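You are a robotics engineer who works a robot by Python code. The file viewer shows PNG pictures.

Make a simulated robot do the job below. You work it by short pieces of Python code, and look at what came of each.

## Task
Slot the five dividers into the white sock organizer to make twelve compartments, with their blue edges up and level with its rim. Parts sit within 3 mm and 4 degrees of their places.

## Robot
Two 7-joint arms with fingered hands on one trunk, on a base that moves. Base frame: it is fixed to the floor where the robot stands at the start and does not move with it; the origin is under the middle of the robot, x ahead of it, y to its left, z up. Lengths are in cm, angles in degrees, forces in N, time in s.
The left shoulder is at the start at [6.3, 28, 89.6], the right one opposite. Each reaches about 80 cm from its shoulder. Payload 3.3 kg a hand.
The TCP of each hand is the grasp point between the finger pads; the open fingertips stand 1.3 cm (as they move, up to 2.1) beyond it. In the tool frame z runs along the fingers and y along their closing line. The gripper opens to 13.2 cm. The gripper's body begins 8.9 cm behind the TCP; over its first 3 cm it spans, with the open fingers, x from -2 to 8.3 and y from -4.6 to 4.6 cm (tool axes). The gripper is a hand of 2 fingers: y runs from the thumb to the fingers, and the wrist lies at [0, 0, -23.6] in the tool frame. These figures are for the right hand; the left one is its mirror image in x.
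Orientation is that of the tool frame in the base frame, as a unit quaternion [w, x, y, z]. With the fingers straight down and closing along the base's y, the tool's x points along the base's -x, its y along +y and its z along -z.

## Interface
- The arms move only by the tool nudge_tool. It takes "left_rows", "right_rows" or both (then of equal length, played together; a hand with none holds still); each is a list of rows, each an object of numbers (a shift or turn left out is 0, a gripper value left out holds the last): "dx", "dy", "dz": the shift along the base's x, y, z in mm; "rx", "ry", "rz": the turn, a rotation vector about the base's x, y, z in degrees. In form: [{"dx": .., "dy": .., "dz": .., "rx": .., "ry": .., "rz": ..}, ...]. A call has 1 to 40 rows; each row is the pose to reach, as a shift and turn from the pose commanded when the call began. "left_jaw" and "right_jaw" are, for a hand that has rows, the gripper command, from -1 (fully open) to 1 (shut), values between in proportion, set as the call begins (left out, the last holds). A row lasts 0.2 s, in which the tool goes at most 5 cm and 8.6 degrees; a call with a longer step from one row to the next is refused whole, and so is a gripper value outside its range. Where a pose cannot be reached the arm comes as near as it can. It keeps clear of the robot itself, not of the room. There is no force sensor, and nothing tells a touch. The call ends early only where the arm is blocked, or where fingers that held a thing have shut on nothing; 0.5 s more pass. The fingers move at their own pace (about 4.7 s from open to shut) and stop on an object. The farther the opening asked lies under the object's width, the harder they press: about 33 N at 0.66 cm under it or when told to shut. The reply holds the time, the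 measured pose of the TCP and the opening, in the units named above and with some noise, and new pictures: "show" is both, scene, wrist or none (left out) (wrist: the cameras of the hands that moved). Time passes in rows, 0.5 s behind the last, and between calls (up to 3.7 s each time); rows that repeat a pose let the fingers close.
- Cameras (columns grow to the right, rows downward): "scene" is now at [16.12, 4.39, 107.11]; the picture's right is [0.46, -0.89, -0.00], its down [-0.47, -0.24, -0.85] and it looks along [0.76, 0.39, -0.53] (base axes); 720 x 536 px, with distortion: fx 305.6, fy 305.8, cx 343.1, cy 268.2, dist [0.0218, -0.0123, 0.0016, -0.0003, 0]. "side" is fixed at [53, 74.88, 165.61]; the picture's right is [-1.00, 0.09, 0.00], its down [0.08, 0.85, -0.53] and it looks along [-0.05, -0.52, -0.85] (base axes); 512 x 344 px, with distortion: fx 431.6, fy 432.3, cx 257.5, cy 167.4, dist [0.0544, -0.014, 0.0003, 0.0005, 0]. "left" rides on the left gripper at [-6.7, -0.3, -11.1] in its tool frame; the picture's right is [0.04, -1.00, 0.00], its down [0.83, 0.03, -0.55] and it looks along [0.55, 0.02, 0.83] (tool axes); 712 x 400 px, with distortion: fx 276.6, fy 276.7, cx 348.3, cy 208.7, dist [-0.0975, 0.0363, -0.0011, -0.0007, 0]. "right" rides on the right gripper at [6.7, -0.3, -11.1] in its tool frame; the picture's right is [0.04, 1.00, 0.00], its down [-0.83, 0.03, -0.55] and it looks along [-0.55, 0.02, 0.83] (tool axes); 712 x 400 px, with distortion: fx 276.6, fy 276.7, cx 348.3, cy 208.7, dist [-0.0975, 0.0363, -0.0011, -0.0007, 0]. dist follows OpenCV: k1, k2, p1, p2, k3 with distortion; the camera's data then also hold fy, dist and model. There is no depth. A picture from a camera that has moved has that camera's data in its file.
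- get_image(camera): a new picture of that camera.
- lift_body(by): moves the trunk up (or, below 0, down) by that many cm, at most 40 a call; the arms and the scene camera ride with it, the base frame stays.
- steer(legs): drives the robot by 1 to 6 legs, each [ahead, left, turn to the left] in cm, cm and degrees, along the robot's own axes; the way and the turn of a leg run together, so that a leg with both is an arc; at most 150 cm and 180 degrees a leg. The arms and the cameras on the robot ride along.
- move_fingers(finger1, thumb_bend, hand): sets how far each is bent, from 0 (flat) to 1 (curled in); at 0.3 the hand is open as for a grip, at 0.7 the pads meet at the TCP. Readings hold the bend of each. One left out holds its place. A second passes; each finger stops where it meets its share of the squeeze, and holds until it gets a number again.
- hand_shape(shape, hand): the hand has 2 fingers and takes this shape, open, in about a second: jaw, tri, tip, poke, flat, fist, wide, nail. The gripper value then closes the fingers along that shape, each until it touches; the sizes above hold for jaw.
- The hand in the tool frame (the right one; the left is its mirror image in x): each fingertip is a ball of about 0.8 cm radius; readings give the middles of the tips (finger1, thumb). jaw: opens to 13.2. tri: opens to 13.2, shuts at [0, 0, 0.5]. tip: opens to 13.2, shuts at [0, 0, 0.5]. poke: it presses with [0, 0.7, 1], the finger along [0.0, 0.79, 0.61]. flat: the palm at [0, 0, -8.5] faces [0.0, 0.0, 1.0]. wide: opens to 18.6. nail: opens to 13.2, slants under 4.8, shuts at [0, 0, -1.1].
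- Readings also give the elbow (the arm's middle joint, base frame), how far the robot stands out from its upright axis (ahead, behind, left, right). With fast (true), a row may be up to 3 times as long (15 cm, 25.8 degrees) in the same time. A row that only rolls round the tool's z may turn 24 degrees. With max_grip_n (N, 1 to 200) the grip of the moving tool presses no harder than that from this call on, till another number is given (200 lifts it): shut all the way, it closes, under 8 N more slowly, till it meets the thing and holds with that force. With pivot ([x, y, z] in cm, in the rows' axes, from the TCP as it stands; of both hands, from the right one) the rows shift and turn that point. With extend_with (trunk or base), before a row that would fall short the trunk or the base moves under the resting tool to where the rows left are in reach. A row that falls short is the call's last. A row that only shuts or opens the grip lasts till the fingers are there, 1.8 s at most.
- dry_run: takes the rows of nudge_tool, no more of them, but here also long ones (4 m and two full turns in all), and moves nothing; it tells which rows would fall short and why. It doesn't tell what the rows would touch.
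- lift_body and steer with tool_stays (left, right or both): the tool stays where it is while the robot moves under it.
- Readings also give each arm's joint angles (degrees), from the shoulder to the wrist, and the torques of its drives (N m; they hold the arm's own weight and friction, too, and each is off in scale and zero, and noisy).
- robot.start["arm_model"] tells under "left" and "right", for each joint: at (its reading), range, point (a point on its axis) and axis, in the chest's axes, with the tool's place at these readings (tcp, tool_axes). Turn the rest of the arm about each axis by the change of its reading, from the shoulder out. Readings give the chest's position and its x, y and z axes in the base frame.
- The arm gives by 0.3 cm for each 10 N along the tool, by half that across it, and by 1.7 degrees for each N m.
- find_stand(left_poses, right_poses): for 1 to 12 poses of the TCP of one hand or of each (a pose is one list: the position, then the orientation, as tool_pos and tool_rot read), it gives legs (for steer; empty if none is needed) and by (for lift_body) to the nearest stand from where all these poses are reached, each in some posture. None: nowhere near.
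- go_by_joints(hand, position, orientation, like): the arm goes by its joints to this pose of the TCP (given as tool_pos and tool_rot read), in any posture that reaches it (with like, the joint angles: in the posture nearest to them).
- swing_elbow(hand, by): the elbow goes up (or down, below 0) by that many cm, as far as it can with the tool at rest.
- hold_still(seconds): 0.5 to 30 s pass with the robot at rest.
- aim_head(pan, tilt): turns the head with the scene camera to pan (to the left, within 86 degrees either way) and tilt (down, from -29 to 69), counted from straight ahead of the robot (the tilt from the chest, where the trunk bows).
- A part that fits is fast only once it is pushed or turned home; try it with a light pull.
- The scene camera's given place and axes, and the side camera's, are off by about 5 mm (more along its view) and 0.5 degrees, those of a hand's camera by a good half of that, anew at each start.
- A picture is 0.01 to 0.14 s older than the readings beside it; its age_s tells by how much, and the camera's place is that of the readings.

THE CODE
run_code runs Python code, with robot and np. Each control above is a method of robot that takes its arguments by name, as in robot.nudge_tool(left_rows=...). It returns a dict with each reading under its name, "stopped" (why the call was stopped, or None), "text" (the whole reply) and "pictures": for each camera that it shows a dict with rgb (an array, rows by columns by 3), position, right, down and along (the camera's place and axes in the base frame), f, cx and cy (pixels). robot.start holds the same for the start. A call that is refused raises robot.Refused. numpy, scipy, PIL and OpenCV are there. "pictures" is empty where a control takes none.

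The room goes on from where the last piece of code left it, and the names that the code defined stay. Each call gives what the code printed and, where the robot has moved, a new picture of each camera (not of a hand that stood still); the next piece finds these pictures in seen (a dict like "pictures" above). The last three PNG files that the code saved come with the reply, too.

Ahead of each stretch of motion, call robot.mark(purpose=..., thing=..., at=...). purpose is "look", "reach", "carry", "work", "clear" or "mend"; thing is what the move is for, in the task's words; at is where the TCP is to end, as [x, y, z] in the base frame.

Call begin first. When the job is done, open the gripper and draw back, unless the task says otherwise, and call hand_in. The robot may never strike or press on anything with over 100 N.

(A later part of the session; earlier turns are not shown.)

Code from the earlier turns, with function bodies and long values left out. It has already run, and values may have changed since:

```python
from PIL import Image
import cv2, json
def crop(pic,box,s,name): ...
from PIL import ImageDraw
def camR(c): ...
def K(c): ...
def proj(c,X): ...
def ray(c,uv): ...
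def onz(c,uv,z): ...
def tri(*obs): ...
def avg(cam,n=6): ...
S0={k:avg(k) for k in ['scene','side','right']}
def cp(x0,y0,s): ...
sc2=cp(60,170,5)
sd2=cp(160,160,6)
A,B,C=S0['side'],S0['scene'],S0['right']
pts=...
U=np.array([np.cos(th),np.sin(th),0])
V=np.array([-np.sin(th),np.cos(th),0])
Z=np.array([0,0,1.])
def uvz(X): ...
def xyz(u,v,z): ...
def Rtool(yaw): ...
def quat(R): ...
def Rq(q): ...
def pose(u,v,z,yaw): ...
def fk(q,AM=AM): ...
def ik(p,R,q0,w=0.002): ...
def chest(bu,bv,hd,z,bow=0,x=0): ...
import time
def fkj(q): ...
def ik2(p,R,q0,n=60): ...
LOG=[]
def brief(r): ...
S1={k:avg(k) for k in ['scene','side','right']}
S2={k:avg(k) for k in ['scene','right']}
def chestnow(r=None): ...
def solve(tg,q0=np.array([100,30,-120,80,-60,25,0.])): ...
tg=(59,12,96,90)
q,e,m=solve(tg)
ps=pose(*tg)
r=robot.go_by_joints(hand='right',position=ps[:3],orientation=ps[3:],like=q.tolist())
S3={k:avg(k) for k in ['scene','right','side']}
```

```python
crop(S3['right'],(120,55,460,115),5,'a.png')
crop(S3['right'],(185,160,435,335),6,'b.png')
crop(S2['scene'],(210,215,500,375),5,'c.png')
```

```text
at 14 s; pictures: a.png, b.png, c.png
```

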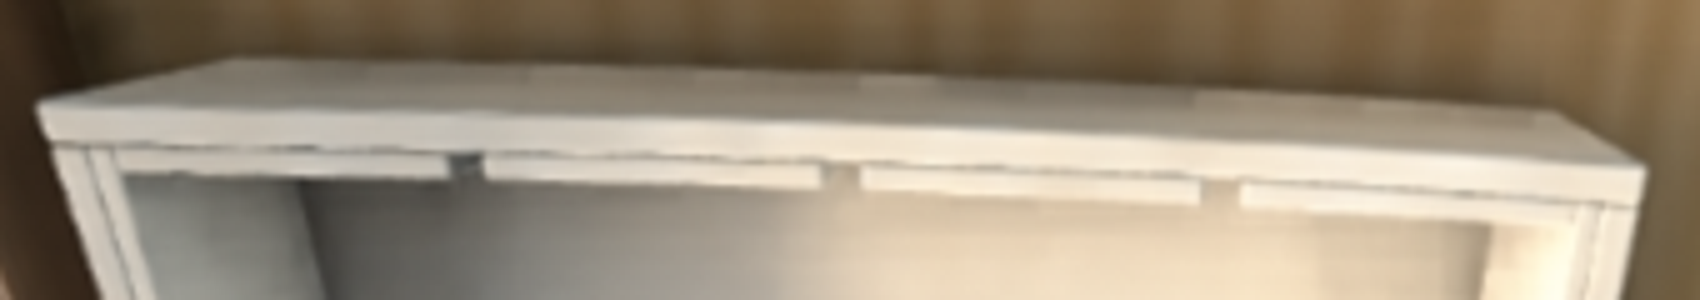

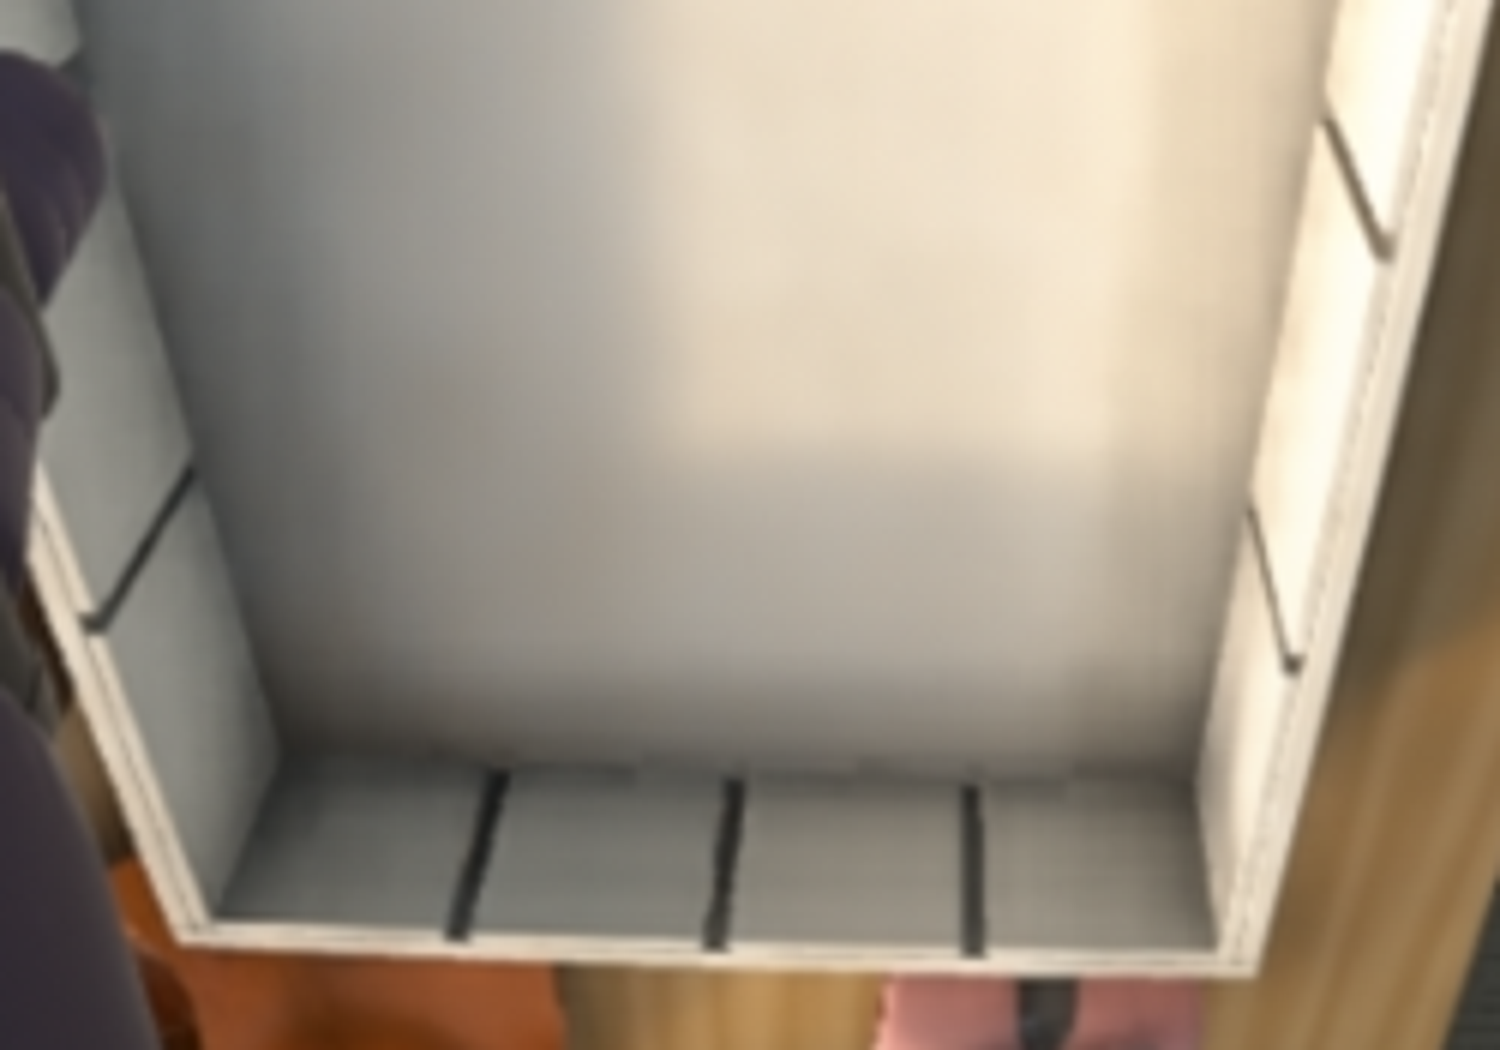

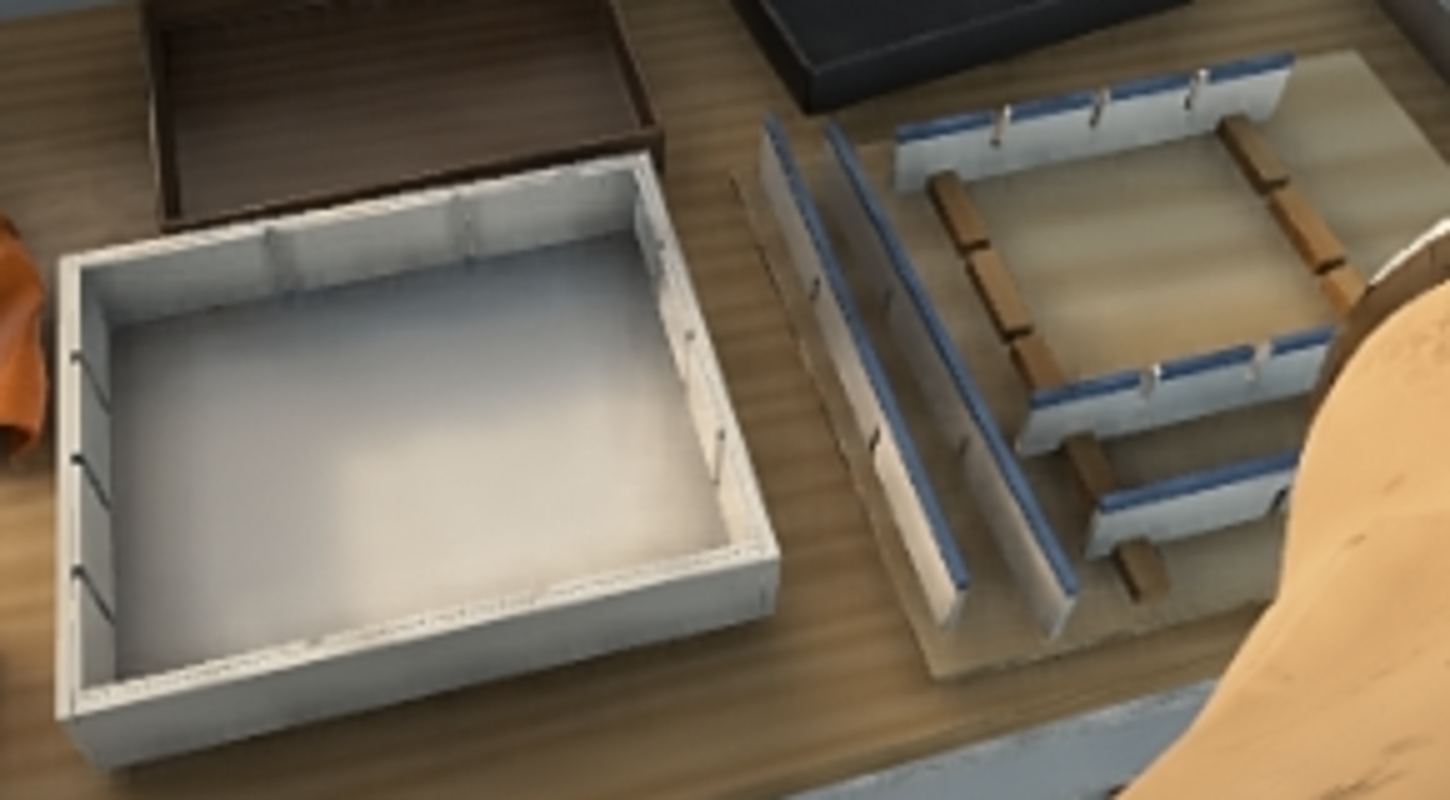

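```python
DN=['a','b','w','w1','H','D','g','pu','pv','Ls','Ll','t','h','gs','bl','one']
PAR={}  # name -> [value, prior mean, sigma]
def setp(n,v,s): PAR[n]=[float(v),float(v),s]
for n,v,s in zip(DN,[12.3,15.3,1.0,.6,5.5,4.9,.6,5.8,9.5,11.65,14.6,.5,4.9,.65,.8,1],[1]*15+[1e-6]): setp(n,v,s)
E={n:np.eye(len(DN))[i] for i,n in enumerate(DN)}
_lc={}
def LM(s):
    if s not in _lc: _lc[s]=np.array([x if isinstance(x,np.ndarray) else x*E['one'] for x in eval(s,{},E)])
    return _lc[s]
def addobj(n,v,s):
    for i in range(6): setp(f'{n}.{i}',v[i],s[i])   # u,v,z,yaw,pitch,roll
addobj('box',[63.1,23.7,84.6,0,0,0],[3,3,3,3,.01,.01])
for n,v in dict(S1=[55.7,-16.6,84.7,90],S2=[73.6,-16.5,84.7,90],L1=[49.7,-20.4,84.7,90],L2=[60.5,-2,84.7,3],L3=[62,1.6,84.7,0]).items():
    addobj(n,v+[0,0],[3,3,3,3,.01,.01 if n in('L2','L3') else 2])
for n,s in dict(scene=1,side=1,right=.6,left=.6).items():
    addobj('m'+n,[0]*6,[.4*s,.4*s,.7*s,.45*s,.45*s,.45*s]); setp('f'+n,0,.3)
TW=np.array([U,V,Z]).T
VIEWS={}
def addview(n,c,cam,s=(.08,.1)):
    VIEWS[n]=dict(c=c,cam=cam,R=camR(c))
    addobj('v'+n,[0]*6,[s[0]]*3+[s[1]]*3 if cam!='side' else [1e-3]*6)
def g6(p,n): return np.array([p[f'{n}.{i}'] for i in range(6)])
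def rv(d): return cv2.Rodrigues(np.radians(np.array(d,float)))[0]
def eul(y,p,r): return rv([0,0,y])@rv([0,p,0])@rv([r,0,0])
def cur(): return {k:v[0] for k,v in PAR.items()}
def vcam(n,p=None):
    p=p or cur(); v=VIEWS[n]; c=dict(v['c']); m=g6(p,'m'+v['cam'])+g6(p,'v'+n)
    c['position']=c['position']+m[:3]@v['R']; R=rv(m[3:])@v['R']; c['right'],c['down'],c['along']=R
    k=1+p['f'+v['cam']]/100; c['f']*=k; c['fy']*=k; return c
def opose(o,p=None):
    p=p or cur(); x=g6(p,o); return TW@x[:3],TW@eul(*x[3:])
def world(o,M,p=None):
    p=p or cur(); t,R=opose(o,p); return (M@np.array([p[n] for n in DN]))@R.T+t
OBS={}  # key -> (view,obj,M(n,3,nd),uv(n,2),normal(n,2),sigma(n))
def addpts(view,obj,f,lst,sig=.6,tag=''):
    M=np.array([LM(s) for s,_,_ in lst]);uv=np.array([f(x,y) for _,x,y in lst]);n=len(lst)
    OBS[(view,obj,'pt'+tag)]=(view,obj,np.r_[M,M],np.r_[uv,uv],np.r_[np.tile([1.,0],(n,1)),np.tile([0,1.],(n,1))],np.full(2*n,sig))
def resk(k,p):
    view,obj,M,uv,nr,sg=OBS[k]; return ((proj(vcam(view,p),world(obj,M,p))-uv)*nr).sum(1)/sg
EXTRA={'ztop':(lambda p:np.array([(p[n+'.2']-p['S1.2'])/.01 for n in ['S2','L1','L2','L3']]),[n+'.2' for n in ['S1','S2','L1','L2','L3']])}
def fit(it=5,free=None,keys=None):
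    global COV,NAMES
    NAMES=[n for n in (free or PAR) if n!='one']; ix={n:i for i,n in enumerate(NAMES)}
    for _ in range(it):
        p=cur(); sg=np.array([PAR[n][2] for n in NAMES]); Hh=np.diag(1/sg**2); gr=np.array([PAR[n][0]-PAR[n][1] for n in NAMES])/sg**2
        blocks=[]
        for k in (keys or OBS):
            view,obj=OBS[k][:2]; cam=VIEWS[view]['cam']
            if len(OBS[k][3])==0: continue
            used=[n for i,n in enumerate(DN) if np.abs(OBS[k][2][:,:,i]).max()>0]
            blocks.append(((lambda p,k=k:resk(k,p)),used+[f'{x}.{i}' for x in(obj,'m'+cam,'v'+view) for i in range(6)]+['f'+cam],True))
        blocks+=[(f,ns,False) for f,ns in EXTRA.values()]
        for f,ns,rob in blocks:
            ns=[n for n in ns if n in ix]
            if not ns: continue
            r0=f(p); J=np.zeros((len(r0),len(ns)))
            for j,n in enumerate(ns):
                p[n]+=1e-4; J[:,j]=(f(p)-r0)/1e-4; p[n]-=1e-4
            w=1/(1+(r0/1.2)**2) if rob else np.ones(len(r0)); ii=[ix[n] for n in ns]
            Hh[np.ix_(ii,ii)]+=J.T@(J*w[:,None]); gr[ii]+=J.T@(w*r0)
        d=-np.linalg.solve(Hh,gr)
        for n,x in zip(NAMES,d): PAR[n][0]+=x
    COV=np.linalg.inv(Hh)
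def sdv(n): return np.sqrt(COV[NAMES.index(n),NAMES.index(n)]) if n in NAMES else 0
def rep(objs,dims=True):
    p=cur()
    if dims: print({n:round(float(p[n]),3) for n in DN+['fscene','fright','fside']})
    for o in objs: print(o,g6(p,o),'+-',np.array([sdv(f'{o}.{i}') for i in range(6)]))
for n,c,cam in [('side0',S0['side'],'side'),('sc0',S0['scene'],'scene'),('sc1',S1['scene'],'scene'),('sc2',S2['scene'],'scene'),('sc3',S3['scene'],'scene'),('r0',S0['right'],'right'),('r1',S1['right'],'right'),('r2',S2['right'],'right'),('r3',S3['right'],'right')]: addview(n,c,cam)
addpts('r3','box',cp(120,55,5),[('a,-b,0',37,102),('-a,-b,0',1648,166),('a,-b,-H',232,57),('-a,-b,-H',1556,112),('a-w,w-b,0',122,173),('pu,w-b,0',467,179),('0,w-b,0',841,190),('-pu,w-b,0',1220,207)])
addpts('r3','box',cp(185,160,6),[('a,b,0',180,944),('-a,b,0',1256,977),('a-w,b-w,0',215,920),('w-a,b-w,0',1218,949),('pu,b-w1,0',456,941),('0,b-w1,0',715,951),('-pu,b-w1,0',974,957),('pu,b-w,-D',497,770),('0,b-w,-D',734,779),('-pu,b-w,-D',970,785)],tag='b')
addpts('sc1','box',cp(125,95,7),[('a,b,0',274,177),('-a,b,0',61,1012),('-a,b,-H',250,1263),('a-w,b-w,0',318,198),('w-a,b-w,0',147,955),('a-w1,pv/2,0',790,141),('a-w,pv/2,-D',846,360),('w-a,pv/2,0',836,850)])
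addpts('sc1','box',cp(280,85,8),[('a,-b,0',685,118),('-a,-b,0',1188,864),('-a,-b,-H',1110,1160),('a-w,w-b,0',648,147),('a-w1,-pv/2,0',176,186),('a-w,-pv/2,-D',200,436)],tag='b')
addpts('sc2','box',cp(210,215,5),[('a,b,0',60,256),('-a,b,0',56,719),('-a,b,-H',98,770),('a,-b,0',649,151),('-a,-b,0',780,553)])
addpts('side0','box',sd2,[('-a,-b,0',732,101),('-a,b,0',1217,856),('a,-b,0',95,400)])
addpts('sc0','box',sc2,[('-a,-b,0',1097,513),('-a,-b,-H',1117,667),('a,b,0',545,168)])
f=cp(385,75,7)
addpts('sc1','L3',f,[('Ll,0,0',137,120),('-Ll,0,0',827,878),('-Ll,0,-h',712,1100),('Ll,t/2,-h',99,340)])
addpts('sc1','L2',f,[('Ll,0,0',283,133),('-Ll,0,0',1143,893),('-Ll,0,-h',990,1110)])
addpts('sc1','S2',f,[('Ls,0,0',438,143)]);addpts('sc1','S1',f,[('Ls,0,0',895,545)]);addpts('sc1','L1',f,[('Ll,0,0',1148,725)])
f=cp(210,215,5)
addpts('sc2','L3',f,[('Ll,0,0',770,117),('-Ll,0,0',965,582)]);addpts('sc2','L2',f,[('Ll,0,0',832,122),('-Ll,0,0',1075,590)])
addpts('sc2','S2',f,[('Ls,0,0',896,131),('-Ls,0,0',1294,56)]);addpts('sc2','S1',f,[('Ls,0,0',1031,396)]);addpts('sc2','L1',f,[('Ll,0,0',1101,500)])
vn={id(A):'side0',id(B):'sc0',id(C):'r0'}
for k,s in {'L1 left top':'Ll,0,0','L1 right top':'-Ll,0,0','S1 left top':'Ls,0,0','S1 right top':'-Ls,0,0','S2 left top':'Ls,0,0','S2 right top':'-Ls,0,0','L2 near top':'-Ll,0,0','L2 far top':'Ll,0,0','L3 near top':'-Ll,0,0','L3 far top':'Ll,0,0','L3 near bot':'-Ll,0,-h','L2 near bot':'-Ll,0,-h'}.items():
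    for c,uv in pts[k]: addpts(vn[id(c)],k[:2],lambda x,y:np.array([x,y]),[(s,*uv)],.8,tag=s)
fit(8); rep(['box','S1','S2','L1','L2','L3','mscene','mright','mside']+['v'+n for n in VIEWS])
p=cur()
for k in OBS:
    e=resk(k,p)*OBS[k][5]
    if np.abs(e).max()>.8: print(k,e)
```

```text
{'a': 12.48, 'b': 15.247, 'w': 1.0, 'w1': 0.641, 'H': 5.554, 'D': 4.727, 'g': 0.6, 'pu': 5.896, 'pv': 9.678, 'Ls': 11.876, 'Ll': 14.6, 't': 0.49, 'h': 4.734, 'gs': 0.65, 'bl': 0.8, 'one': 1.0, 'fscene': -0.092, 'fright': 0.07, 'fside': -0.088}
box [63.62 24.07 83.98 -0.53  0.   -0.  ] +- [0.12 0.12 0.25 0.19 0.01 0.01]
S1 [ 56.06 -16.88  84.01  90.34   0.     0.  ] +- [0.17 0.15 0.25 0.39 0.01 2.  ]
S2 [ 74.1  -16.75  84.01  90.01  -0.     0.  ] +- [0.21 0.18 0.25 0.43 0.01 2.  ]
L1 [ 50.1  -20.38  84.01  90.23  -0.     0.  ] +- [0.16 0.16 0.25 0.35 0.01 2.  ]
L2 [60.9  -2.19 84.01  2.43 -0.    0.  ] +- [0.14 0.12 0.25 0.25 0.01 0.01]
L3 [62.39  1.59 84.01 -0.31 -0.    0.  ] +- [0.14 0.12 0.25 0.25 0.01 0.01]
mscene [ 0.24  0.03 -1.02  0.78 -0.09 -0.17] +- [0.14 0.2  0.22 0.11 0.16 0.15]
mright [ 0.15 -0.01  0.41  0.21 -0.15 -0.14] +- [0.13 0.15 0.23 0.13 0.16 0.17]
mside [ 0.01  0.2  -0.59  0.27  0.04 -0.07] +- [0.33 0.31 0.41 0.19 0.2  0.21]
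vside0 [ 0.  0. -0.  0.  0. -0.] +- [0. 0. 0. 0. 0. 0.]
vsc0 [-0.02 -0.    0.02 -0.01 -0.01 -0.02] +- [0.07 0.07 0.07 0.08 0.08 0.08]
vsc1 [ 0.03 -0.01 -0.02  0.03  0.01 -0.  ] +- [0.07 0.07 0.07 0.08 0.08 0.08]
vsc2 [ 0.    0.01 -0.01  0.02 -0.01  0.01] +- [0.07 0.07 0.08 0.08 0.08 0.08]
vsc3 [0. 0. 0. 0. 0. 0.] +- [0.08 0.08 0.08 0.1  0.1  0.1 ]
vr0 [ 0.01  0.02  0.    0.02 -0.02  0.01] +- [0.08 0.08 0.08 0.09 0.1  0.09]
vr1 [0. 0. 0. 0. 0. 0.] +- [0.08 0.08 0.08 0.1  0.1  0.1 ]
vr2 [0. 0. 0. 0. 0. 0.] +- [0.08 0.08 0.08 0.1  0.1  0.1 ]
vr3 [ 0.01 -0.02  0.01  0.01 -0.   -0.03] +- [0.08 0.08 0.07 0.09 0.09 0.09]
('sc1', 'L3', 'pt') [ 0.04 -0.05  0.33 -0.03  0.53  0.05 -0.09 -2.12]
('sc1', 'L2', 'pt') [-0.01 -0.38  0.84  0.37 -0.27  0.31]
('r0', 'L2', 'pt-Ll,0,-h') [-0.93 -0.16]
at 14 s; pictures: none, as the robot has not moved
```

```python
from scipy.ndimage import map_coordinates
def edges_of(o):
    L=[]
    if o=='box':
        for s in '+-':
            L+=[(f'{s}a,-b,0',f'{s}a,b,0'),(f'-a,{s}b,0',f'a,{s}b,0'),(f'{s}a,-b,-H',f'{s}a,b,-H'),(f'-a,{s}b,-H',f'a,{s}b,-H')]
            for s2 in '+-': L.append((f'{s}a,{s2}b,0',f'{s}a,{s2}b,-H'))
            ys=['w-b','-pv/2-g/2','-pv/2+g/2','pv/2-g/2','pv/2+g/2','b-w']
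            for i in range(0,6,2): L.append((f'{s}(a-w),{ys[i]},0',f'{s}(a-w),{ys[i+1]},0'))
            for y in ys[1:-1]: L+=[(f'{s}(a-w),{y},0',f'{s}(a-w),{y},-D'),(f'{s}(a-w),{y},0',f'{s}(a-w1),{y},0')]
            xs=['w-a','-pu-g/2','-pu+g/2','-g/2','g/2','pu-g/2','pu+g/2','a-w']
            for i in range(0,8,2): L.append((f'{xs[i]},{s}(b-w),0',f'{xs[i+1]},{s}(b-w),0'))
            for x in xs[1:-1]: L+=[(f'{x},{s}(b-w),0',f'{x},{s}(b-w),-D'),(f'{x},{s}(b-w),0',f'{x},{s}(b-w1),0')]
        return L
    l='Ls' if o[0]=='S' else 'Ll'
    full=[f'-{l}',l]
    cut=['-Ls','-pu-gs/2','-pu+gs/2','-gs/2','gs/2','pu-gs/2','pu+gs/2','Ls'] if o[0]=='S' else ['-Ll','-pv/2-gs/2','-pv/2+gs/2','pv/2-gs/2','pv/2+gs/2','Ll']
    top,bot=(cut,full) if o[0]=='S' else (full,cut)
    for s in '+-':
        for i in range(0,len(top),2): L+=[(f'{top[i]},{s}t/2,0',f'{top[i+1]},{s}t/2,0'),(f'{top[i]},{s}t/2,-bl',f'{top[i+1]},{s}t/2,-bl')]
        for i in range(0,len(bot),2): L.append((f'{bot[i]},{s}t/2,-h',f'{bot[i+1]},{s}t/2,-h'))
        for x in full: L.append((f'{x},{s}t/2,0',f'{x},{s}t/2,-h'))
        for x in cut[1:-1]: L.append((f'{x},{s}t/2,-h/2',f'{x},{s}t/2,'+('0' if o[0]=='S' else '-h')))
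    for x in top: L.append((f'{x},-t/2,0',f'{x},t/2,0'))
    for x in full: L+=[(f'{x},-t/2,-h',f'{x},t/2,-h'),(f'{x},-t/2,-bl',f'{x},t/2,-bl')]
    return L
def solids(o,p):
    a,b,w,w1,H,D_,g,pu,pv,Ls,Ll,t,h,gs=[p[n] for n in DN[:14]]; S=[]
    if o=='box':
        for s in(1,-1):
            S+=[((s*a,-b,-H),(s*(a-w1),b,0)),((-a,s*b,-H),(a,s*(b-w1),0))]
            ys=[-b,-pv/2-g/2,-pv/2+g/2,pv/2-g/2,pv/2+g/2,b]; xs=[-a,-pu-g/2,-pu+g/2,-g/2,g/2,pu-g/2,pu+g/2,a]
            S+=[((s*a,ys[i],-H),(s*(a-w),ys[i+1],0)) for i in range(0,6,2)]+[((xs[i],s*b,-H),(xs[i+1],s*(b-w),0)) for i in range(0,8,2)]
        S.append(((-a,-b,-H),(a,b,-D_)))
    elif o[0]=='S':
        xs=[-Ls,-pu-gs/2,-pu+gs/2,-gs/2,gs/2,pu-gs/2,pu+gs/2,Ls]
        S=[((-Ls,-t/2,-h),(Ls,t/2,-h/2))]+[((xs[i],-t/2,-h),(xs[i+1],t/2,0)) for i in range(0,8,2)]
    else:
        xs=[-Ll,-pv/2-gs/2,-pv/2+gs/2,pv/2-gs/2,pv/2+gs/2,Ll]
        S=[((-Ll,-t/2,-h/2),(Ll,t/2,0))]+[((xs[i],-t/2,-h),(xs[i+1],t/2,0)) for i in range(0,6,2)]
    S=np.array(S); return S.min(1)+.004,S.max(1)-.004
def visible(c,X,objs,p,caps=()):
    vis=np.ones(len(X),bool)
    for o in objs:
        t,R=opose(o,p); l,h=solids(o,p); P0=(X-t)@R; d=(c['position']-X)@R+1e-9
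        t1=(l[None]-P0[:,None])/d[:,None]; t2=(h[None]-P0[:,None])/d[:,None]
        tn=np.minimum(t1,t2).max(2); tf=np.maximum(t1,t2).min(2)
        vis&=~((tn<tf)&(tf>0)&(tn<1)).any(1)
    d=X-c['position']; L=np.linalg.norm(d,axis=1); d=d/L[:,None]
    for q,rad in caps:
        s=np.clip(d@(q-c['position']),0,L); vis&=np.linalg.norm(c['position']+d*s[:,None]-q,axis=1)>rad
    return vis
def handcaps(r,own=False):
    t=np.array(r['right_tool_pos']);R=Rq(r['right_tool_rot']);cs=[]
    def seg(a,b,r0,r1):
        for s in np.linspace(0,1,14): cs.append((t+R@(np.array(a)*(1-s)+np.array(b)*s),r0*(1-s)+r1*s))
    for tip in r['right_fingertips']:
        sg=np.sign(tip[1]); mid=[0,sg*(2.9+.45*abs(tip[1])),-4.3]
        seg(tip,mid,1.05,1.45); seg(mid,[0,sg*3,-9],1.45,1.5)
    if not own:
        seg([0,-2,-11.5],[0,2,-11.5],3.3,3.3); seg([0,0,-14],[0,0,-31],4,6); seg([2,0,-13],[7.5,0,-12],2,2.8)
    return cs
def measure(view,objs,caps=(),polys=(),rad=2.0,which=None,minsep=2.2,sig=.35):
    p=cur(); c=vcam(view,p); img=np.asarray(c['rgb'],float); Hh,W=img.shape[:2]; allv=[]; S={}
    mask=np.ones((Hh,W),np.uint8)
    for pl in polys: cv2.fillPoly(mask,[np.array(pl,np.int32)],0)
    eid=0
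    for o in objs:
        Ms=[];Ts=[];Es=[];Ns=[]
        for s0,s1 in edges_of(o):
            M0,M1=LM(s0),LM(s1); eid+=1
            ss=np.linspace(0,1,40); X=world(o,M0[None]*(1-ss[:,None,None])+M1[None]*ss[:,None,None],p)
            dd=X-c['position']; ok=dd@c['along']/np.linalg.norm(dd,axis=1)>.5
            if ok.sum()<2: continue
            uv=proj(c,X[ok]); cl=np.r_[0,np.cumsum(np.linalg.norm(np.diff(uv,axis=0),axis=1))]
            if cl[-1]<3: continue
            n=int((cl[-1]-3)/1.5)+1; s=np.interp(cl[-1]/2+(np.arange(n)-(n-1)/2)*1.5,cl,ss[ok])
            Ms.append(M0[None]*(1-s[:,None,None])+M1[None]*s[:,None,None]); Ts+=[(X[-1]-X[0])/np.linalg.norm(X[-1]-X[0])]*n; Es+=[eid]*n
        if not Ms: continue
        M=np.concatenate(Ms);X=world(o,M,p);uv=proj(c,X);tg=proj(c,X+.01*np.array(Ts))-uv;tg/=np.linalg.norm(tg,axis=1,keepdims=True)
        ok=visible(c,X,objs,p,caps)&(uv[:,0]>4)&(uv[:,0]<W-5)&(uv[:,1]>4)&(uv[:,1]<Hh-5)
        ok[ok]=mask[uv[ok,1].astype(int),uv[ok,0].astype(int)]>0
        S[o]=(M[ok],uv[ok],tg[ok],np.array(Es)[ok])
    auv,atg,aE=[np.concatenate([s[i] for s in S.values()]) for i in (1,2,3)]
    VIEWS[view]['vis']={o:s[0] for o,s in S.items()}; VIEWS[view]['args']=dict(objs=objs,caps=caps,polys=polys,which=which)
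    for o,(M,uv,tg,Es) in S.items():
        if (which and o not in which) or len(uv)==0: continue
        nr=np.c_[-tg[:,1],tg[:,0]]; df=auv[None]-uv[:,None]
        dn=np.abs((df*nr[:,None]).sum(2)); dt=np.abs((df*tg[:,None]).sum(2))
        sep=np.where((dt<1.0)&(aE[None]!=Es[:,None])&(dn>.4),dn,99).min(1)
        off=np.arange(-rad-1,rad+1.01,.1); Q=uv[:,None]+off[None,:,None]*nr[:,None]
        pr=np.stack([map_coordinates(img[...,k],[Q[...,1],Q[...,0]],order=3,mode='nearest') for k in range(3)],-1)
        gm=np.linalg.norm(pr[:,10:]-pr[:,:-10],axis=2); of=off[5:-5]
        pk=np.zeros_like(gm,bool); pk[:,1:-1]=(gm[:,1:-1]>=gm[:,:-2])&(gm[:,1:-1]>gm[:,2:])
        sc_=np.where(pk&(np.abs(of)[None]<=np.minimum(rad,sep/2)[:,None]),gm,0); j=sc_.argmax(1); g_=sc_.max(1)
        ok=(g_>14)&(sep>minsep)
        cnt=np.array([(Es[ok]==e).sum() for e in Es[ok]])
        OBS[(view,o,'e')]=(view,o,M[ok],(uv+of[j][:,None]*nr)[ok],nr[ok],sig*np.sqrt(1+(25/g_[ok])**2)*np.maximum(1,cnt/8)**.25)
def overlay(view,box,s,name,pts=True):
    p=cur();c=vcam(view,p)
    im=Image.fromarray(np.clip(c['rgb'],0,255).astype(np.uint8)).crop(box);im=im.resize((im.width*s,im.height*s),Image.BICUBIC);d=ImageDraw.Draw(im)
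    f=lambda uv:(uv-box[:2]+.5)*s-.5
    for o,M in VIEWS[view]['vis'].items():
        if len(M):
            for x,y in f(proj(c,world(o,M,p))): d.ellipse([x-1,y-1,x+1,y+1],fill=(255,0,0))
    if pts:
        for k,o in OBS.items():
            if k[0]==view and k[2]=='e':
                for x,y in f(o[3]): d.rectangle([x,y,x+1,y+1],fill=(0,255,0))
    im.save(name)
OB0=['box','S1','S2','L1','L2','L3']
fingers_open=[[(100,400),(103,250),(135,195),(170,162),(207,172),(200,280),(232,400)],[(448,400),(485,270),(473,183),(505,175),(542,205),(570,265),(562,400)]]
ARG={'side0':{}, 'sc0':dict(polys=[[(0,110),(85,200),(140,300),(165,390),(0,390)],[(345,60),(415,60),(340,195),(322,283),(283,283),(280,220)],[(540,60),(720,60),(700,260),(660,390),(590,390),(590,220)]]),
'sc1':dict(polys=[[(497,0),(553,200),(552,270),(720,536),(720,0)]]),
'sc2':dict(polys=[[(540,180),(520,248),(478,268),(460,340),(720,536),(720,0)]]),
'sc3':dict(polys=[[(500,180),(520,248),(478,268),(460,340),(720,536),(720,0)]],caps=handcaps(LOG[-1])),
'r0':dict(polys=fingers_open),'r1':dict(polys=fingers_open),'r2':dict(polys=fingers_open),'r3':dict(polys=fingers_open)}
t0=time.time()
for rad in (2,1.2):
    for v,a in ARG.items(): measure(v,OB0,rad=rad,**a)
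    fit(4)
print(time.time()-t0)
rep(OB0+['mscene','mright','mside']+['v'+n for n in VIEWS])
def rms(views=None):
    p=cur()
    print({k[:2]:(len(OBS[k][3]),round(float(np.median(np.abs(resk(k,p)*OBS[k][5]))*1.48),2)) for k in OBS if k[2]=='e' and len(OBS[k][3]) and (views is None or k[0] in views)})
rms()
overlay('r3',(120,55,460,335),4,'a.png');overlay('sc1',(125,75,575,285),4,'b.png');overlay('sc0',(300,190,620,340),5,'c.png')
```

```text
14.832897186279297
{'a': 12.467, 'b': 15.21, 'w': 0.956, 'w1': 0.633, 'H': 5.57, 'D': 4.729, 'g': 0.577, 'pu': 5.863, 'pv': 9.649, 'Ls': 11.822, 'Ll': 14.574, 't': 0.527, 'h': 4.921, 'gs': 0.57, 'bl': 0.743, 'one': 1.0, 'fscene': 0.037, 'fright': 0.32, 'fside': 0.084}
box [63.5  24.13 84.15 -0.55 -0.    0.01] +- [0.07 0.07 0.19 0.09 0.01 0.01]
S1 [ 56.   -16.77  84.13  90.36  -0.     0.37] +- [0.09 0.09 0.19 0.1  0.01 0.23]
S2 [ 73.96 -16.63  84.13  90.3    0.    -0.48] +- [0.1  0.1  0.19 0.11 0.01 0.31]
L1 [ 50.03 -20.25  84.13  90.36  -0.     0.36] +- [0.09 0.09 0.19 0.09 0.01 0.2 ]
L2 [60.82 -2.07 84.13  2.51  0.   -0.  ] +- [0.08 0.08 0.19 0.09 0.01 0.01]
L3 [62.33  1.69 84.12 -0.26 -0.   -0.  ] +- [0.08 0.08 0.19 0.09 0.01 0.01]
mscene [ 0.21 -0.02 -1.12  0.81 -0.07 -0.17] +- [0.08 0.15 0.16 0.06 0.08 0.08]
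mright [ 0.24  0.03  0.33  0.29 -0.08 -0.19] +- [0.06 0.11 0.17 0.05 0.07 0.08]
mside [ 0.25  0.37 -0.32  0.21  0.08 -0.05] +- [0.17 0.16 0.26 0.07 0.09 0.09]
vside0 [ 0.  0. -0.  0.  0. -0.] +- [0. 0. 0. 0. 0. 0.]
vsc0 [-0.04 -0.08 -0.06 -0.    0.03  0.02] +- [0.05 0.06 0.06 0.06 0.06 0.05]
vsc1 [ 0.01  0.   -0.02 -0.    0.   -0.02] +- [0.05 0.05 0.06 0.06 0.06 0.05]
vsc2 [ 0.03  0.05  0.04  0.01 -0.01 -0.  ] +- [0.06 0.06 0.05 0.06 0.06 0.05]
vsc3 [ 0.01  0.02  0.02  0.03 -0.02  0.  ] +- [0.06 0.06 0.05 0.06 0.06 0.05]
vr0 [ 0.03  0.03  0.04 -0.03 -0.07  0.05] +- [0.07 0.07 0.06 0.06 0.06 0.05]
vr1 [-0.09 -0.06  0.04  0.03  0.06 -0.01] +- [0.05 0.06 0.06 0.06 0.07 0.05]
vr2 [ 0.1   0.07 -0.06 -0.11  0.11 -0.04] +- [0.06 0.07 0.06 0.06 0.06 0.05]
vr3 [-0.02 -0.03 -0.01  0.15 -0.12 -0.02] +- [0.07 0.07 0.06 0.06 0.06 0.05]
{('side0', 'box'): (563, 0.18), ('side0', 'S1'): (56, 0.11), ('side0', 'S2'): (43, 0.21), ('side0', 'L1'): (54, 0.14), ('side0', 'L2'): (45, 0.19), ('side0', 'L3'): (81, 0.18), ('sc0', 'box'): (502, 0.22), ('sc0', 'S1'): (155, 0.18), ('sc0', 'S2'): (175, 0.24), ('sc0', 'L1'): (500, 0.2), ('sc0', 'L2'): (96, 0.28), ('sc0', 'L3'): (120, 0.28), ('sc1', 'box'): (1158, 0.2), ('sc1', 'S1'): (69, 0.16), ('sc1', 'S2'): (90, 0.16), ('sc1', 'L1'): (14, 0.21), ('sc1', 'L2'): (374, 0.17), ('sc1', 'L3'): (382, 0.17), ('sc2', 'box'): (621, 0.15), ('sc2', 'S1'): (43, 0.2), ('sc2', 'S2'): (51, 0.2), ('sc2', 'L1'): (25, 0.13), ('sc2', 'L2'): (45, 0.22), ('sc2', 'L3'): (76, 0.15), ('sc3', 'box'): (573, 0.19), ('sc3', 'S1'): (45, 0.15), ('sc3', 'S2'): (51, 0.17), ('sc3', 'L1'): (24, 0.12), ('sc3', 'L2'): (54, 0.15), ('sc3', 'L3'): (78, 0.14), ('r0', 'box'): (541, 0.17), ('r0', 'S1'): (157, 0.14), ('r0', 'S2'): (138, 0.15), ('r0', 'L1'): (440, 0.14), ('r0', 'L2'): (358, 0.28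), ('r0', 'L3'): (118, 0.16), ('r1', 'box'): (590, 0.13), ('r2', 'box'): (634, 0.27), ('r2', 'S1'): (31, 0.28), ('r2', 'S2'): (80, 0.1), ('r2', 'L2'): (194, 0.21), ('r2', 'L3'): (149, 0.14), ('r3', 'box'): (1443, 0.27)}
at 14 s; pictures: a.png, b.png, c.png
```

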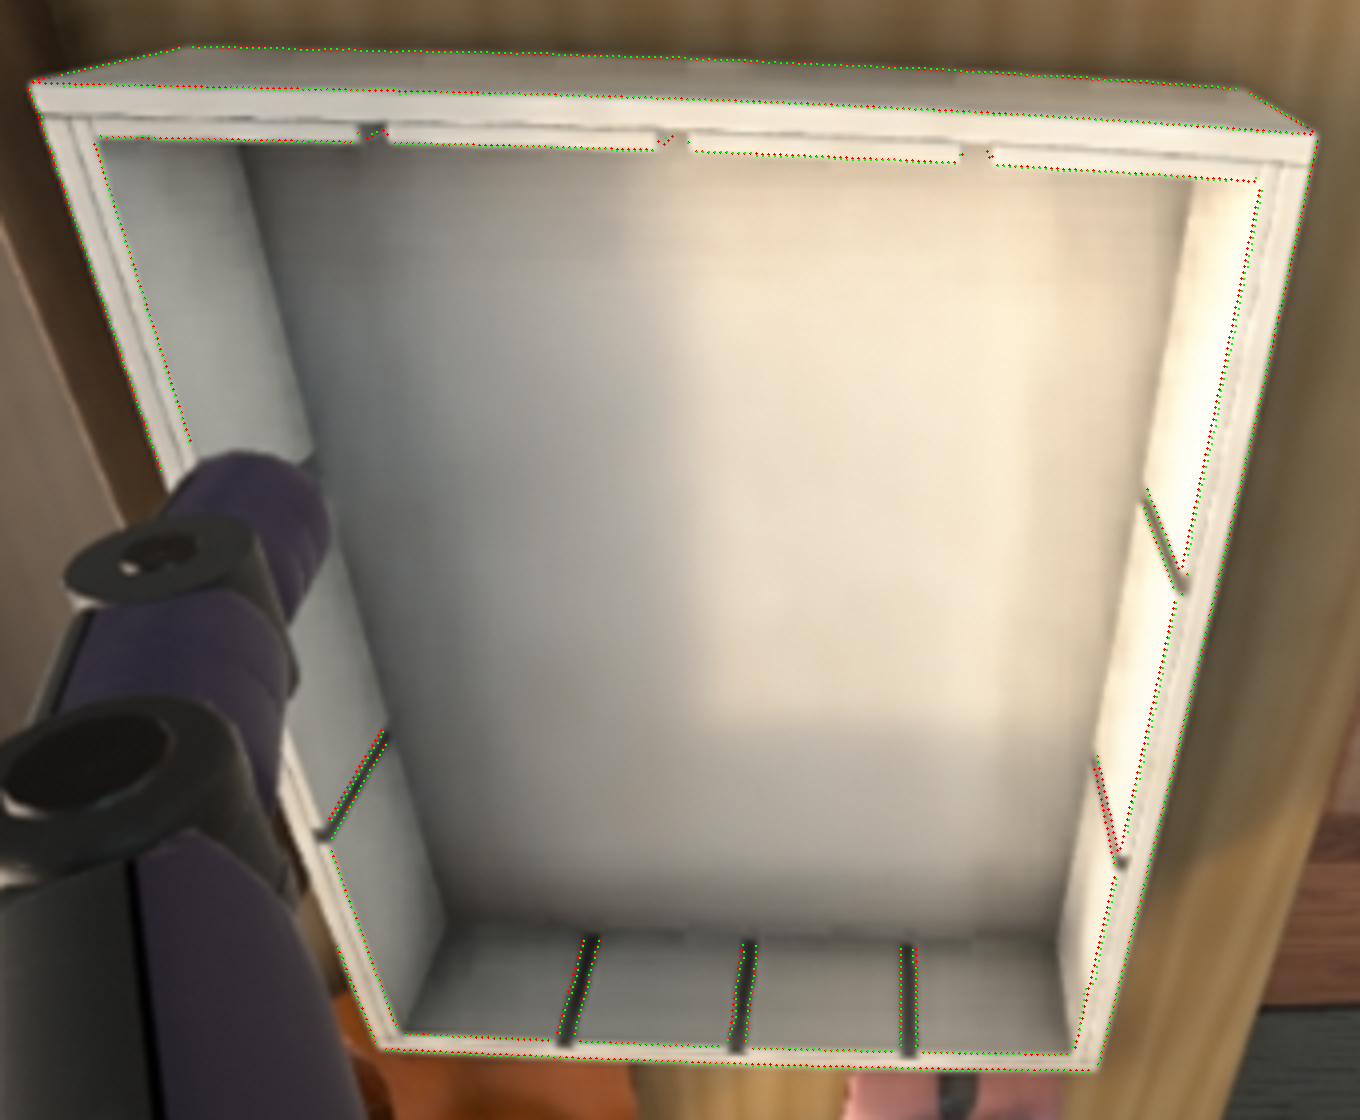

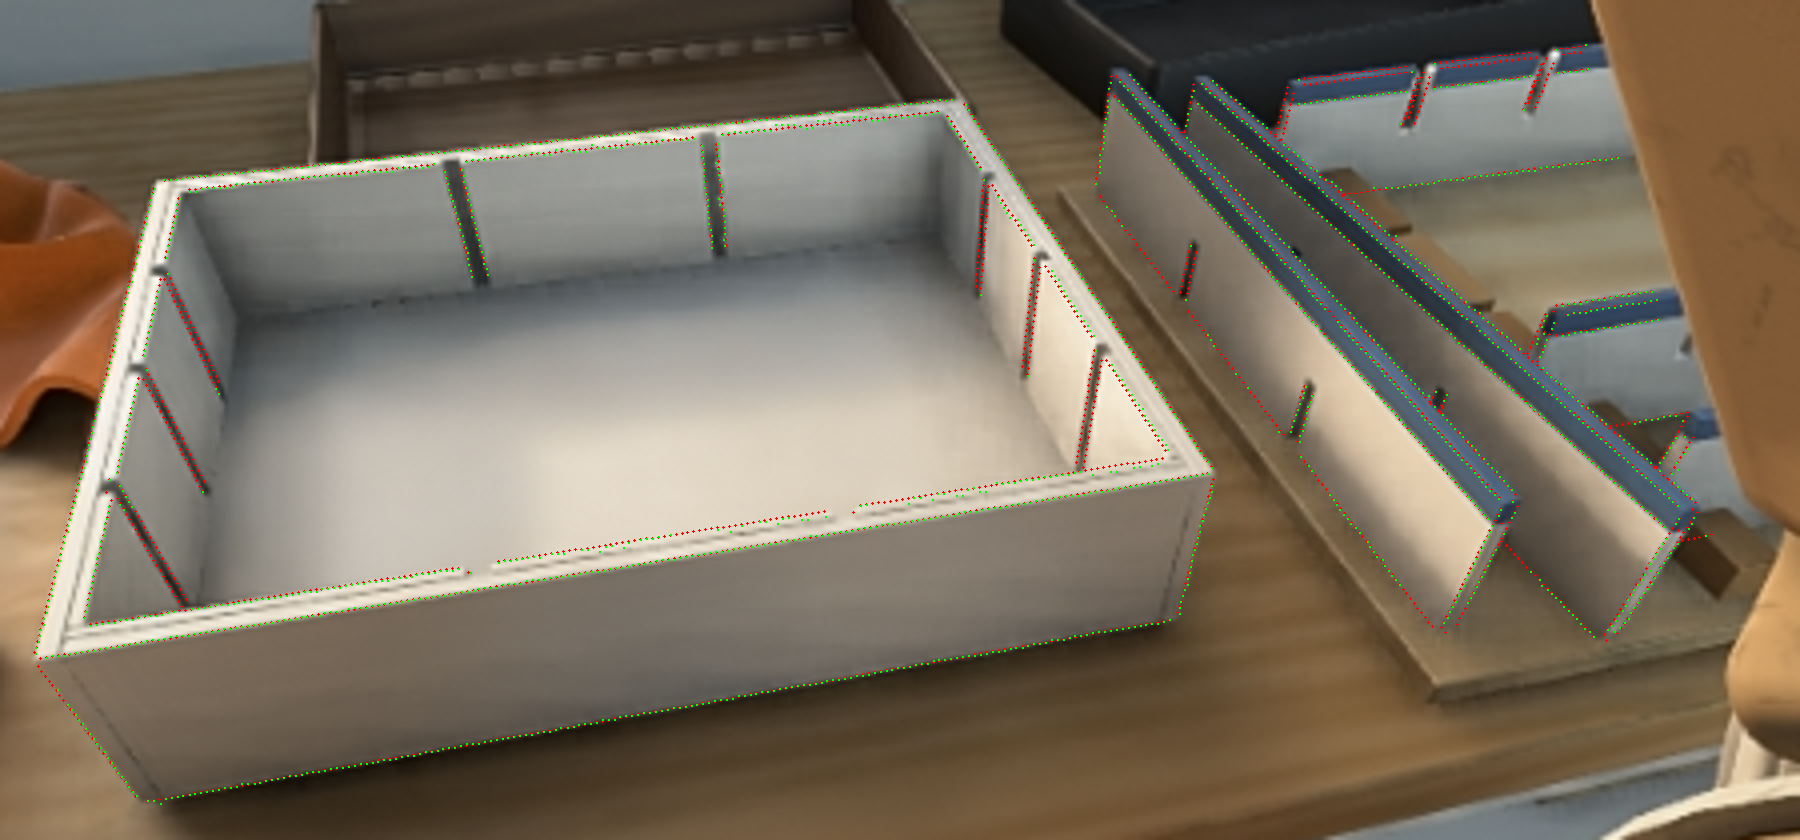

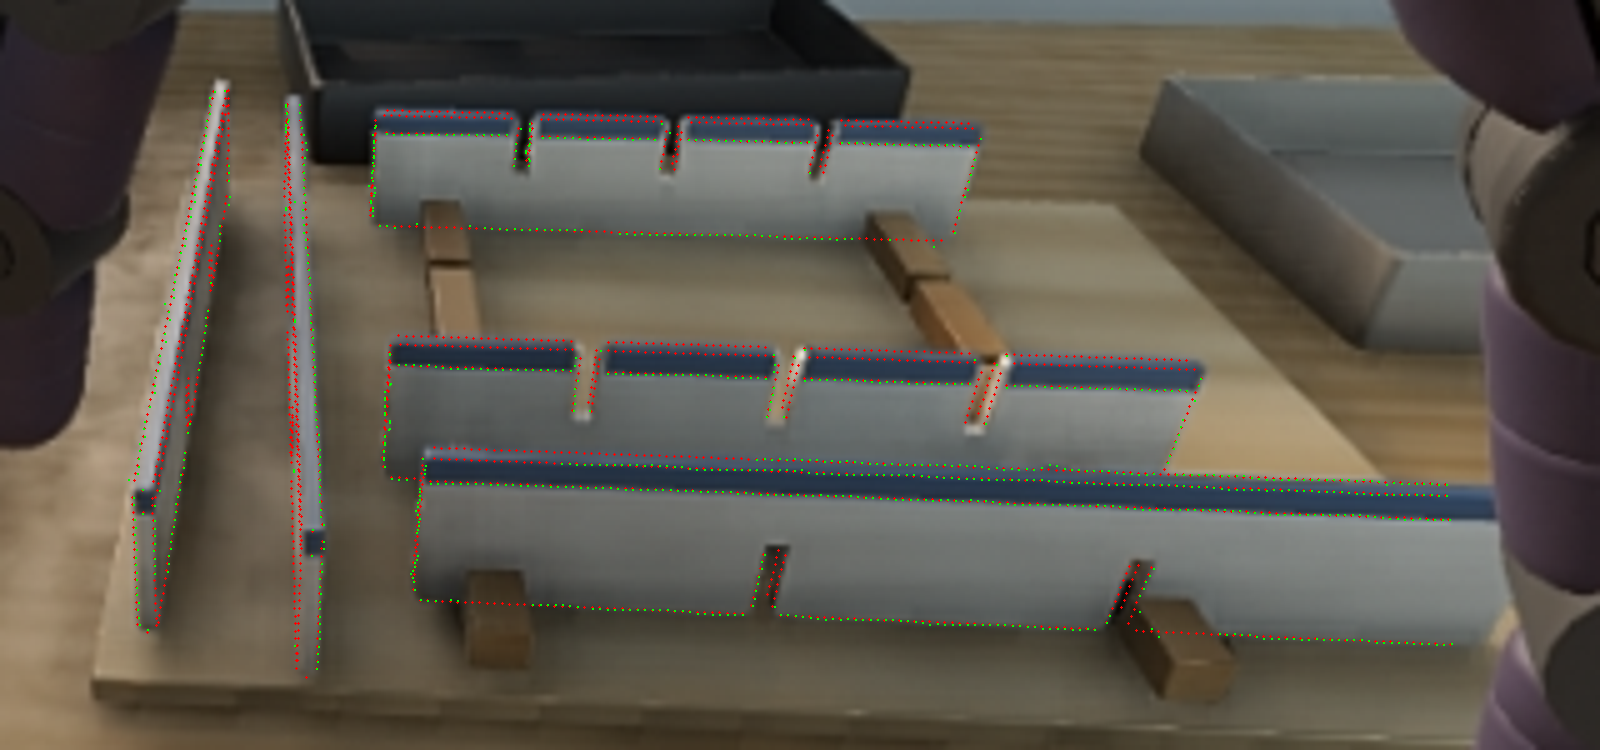

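```python
def multi(lst,name,gamma=1):
    ims=[]
    for pic,box,s in lst:
        a=np.asarray(pic['rgb'],float)[box[1]:box[3],box[0]:box[2]]; a=(a-a.min())/(a.max()-a.min())
        im=Image.fromarray((a**gamma*255).astype(np.uint8)); ims.append(im.resize((im.width*s,im.height*s),Image.BICUBIC))
    W=sum(i.width for i in ims)+10*len(ims);Hh=max(i.height for i in ims);o=Image.new('RGB',(W,Hh));x=0
    for i in ims:o.paste(i,(x,0));x+=i.width+10
    o.save(name)
multi([(S0['scene'],(320,255,400,335),12),(S0['scene'],(440,285,480,325),12)],'a.png')
multi([(S1['scene'],(470,190,555,245),14),(S1['scene'],(438,160,462,195),14)],'b.png')
multi([(S0['right'],(218,275,258,325),12),(S0['right'],(375,215,470,305),10)],'c.png')
```

```text
at 14 s; pictures: a.png, b.png, c.png
```

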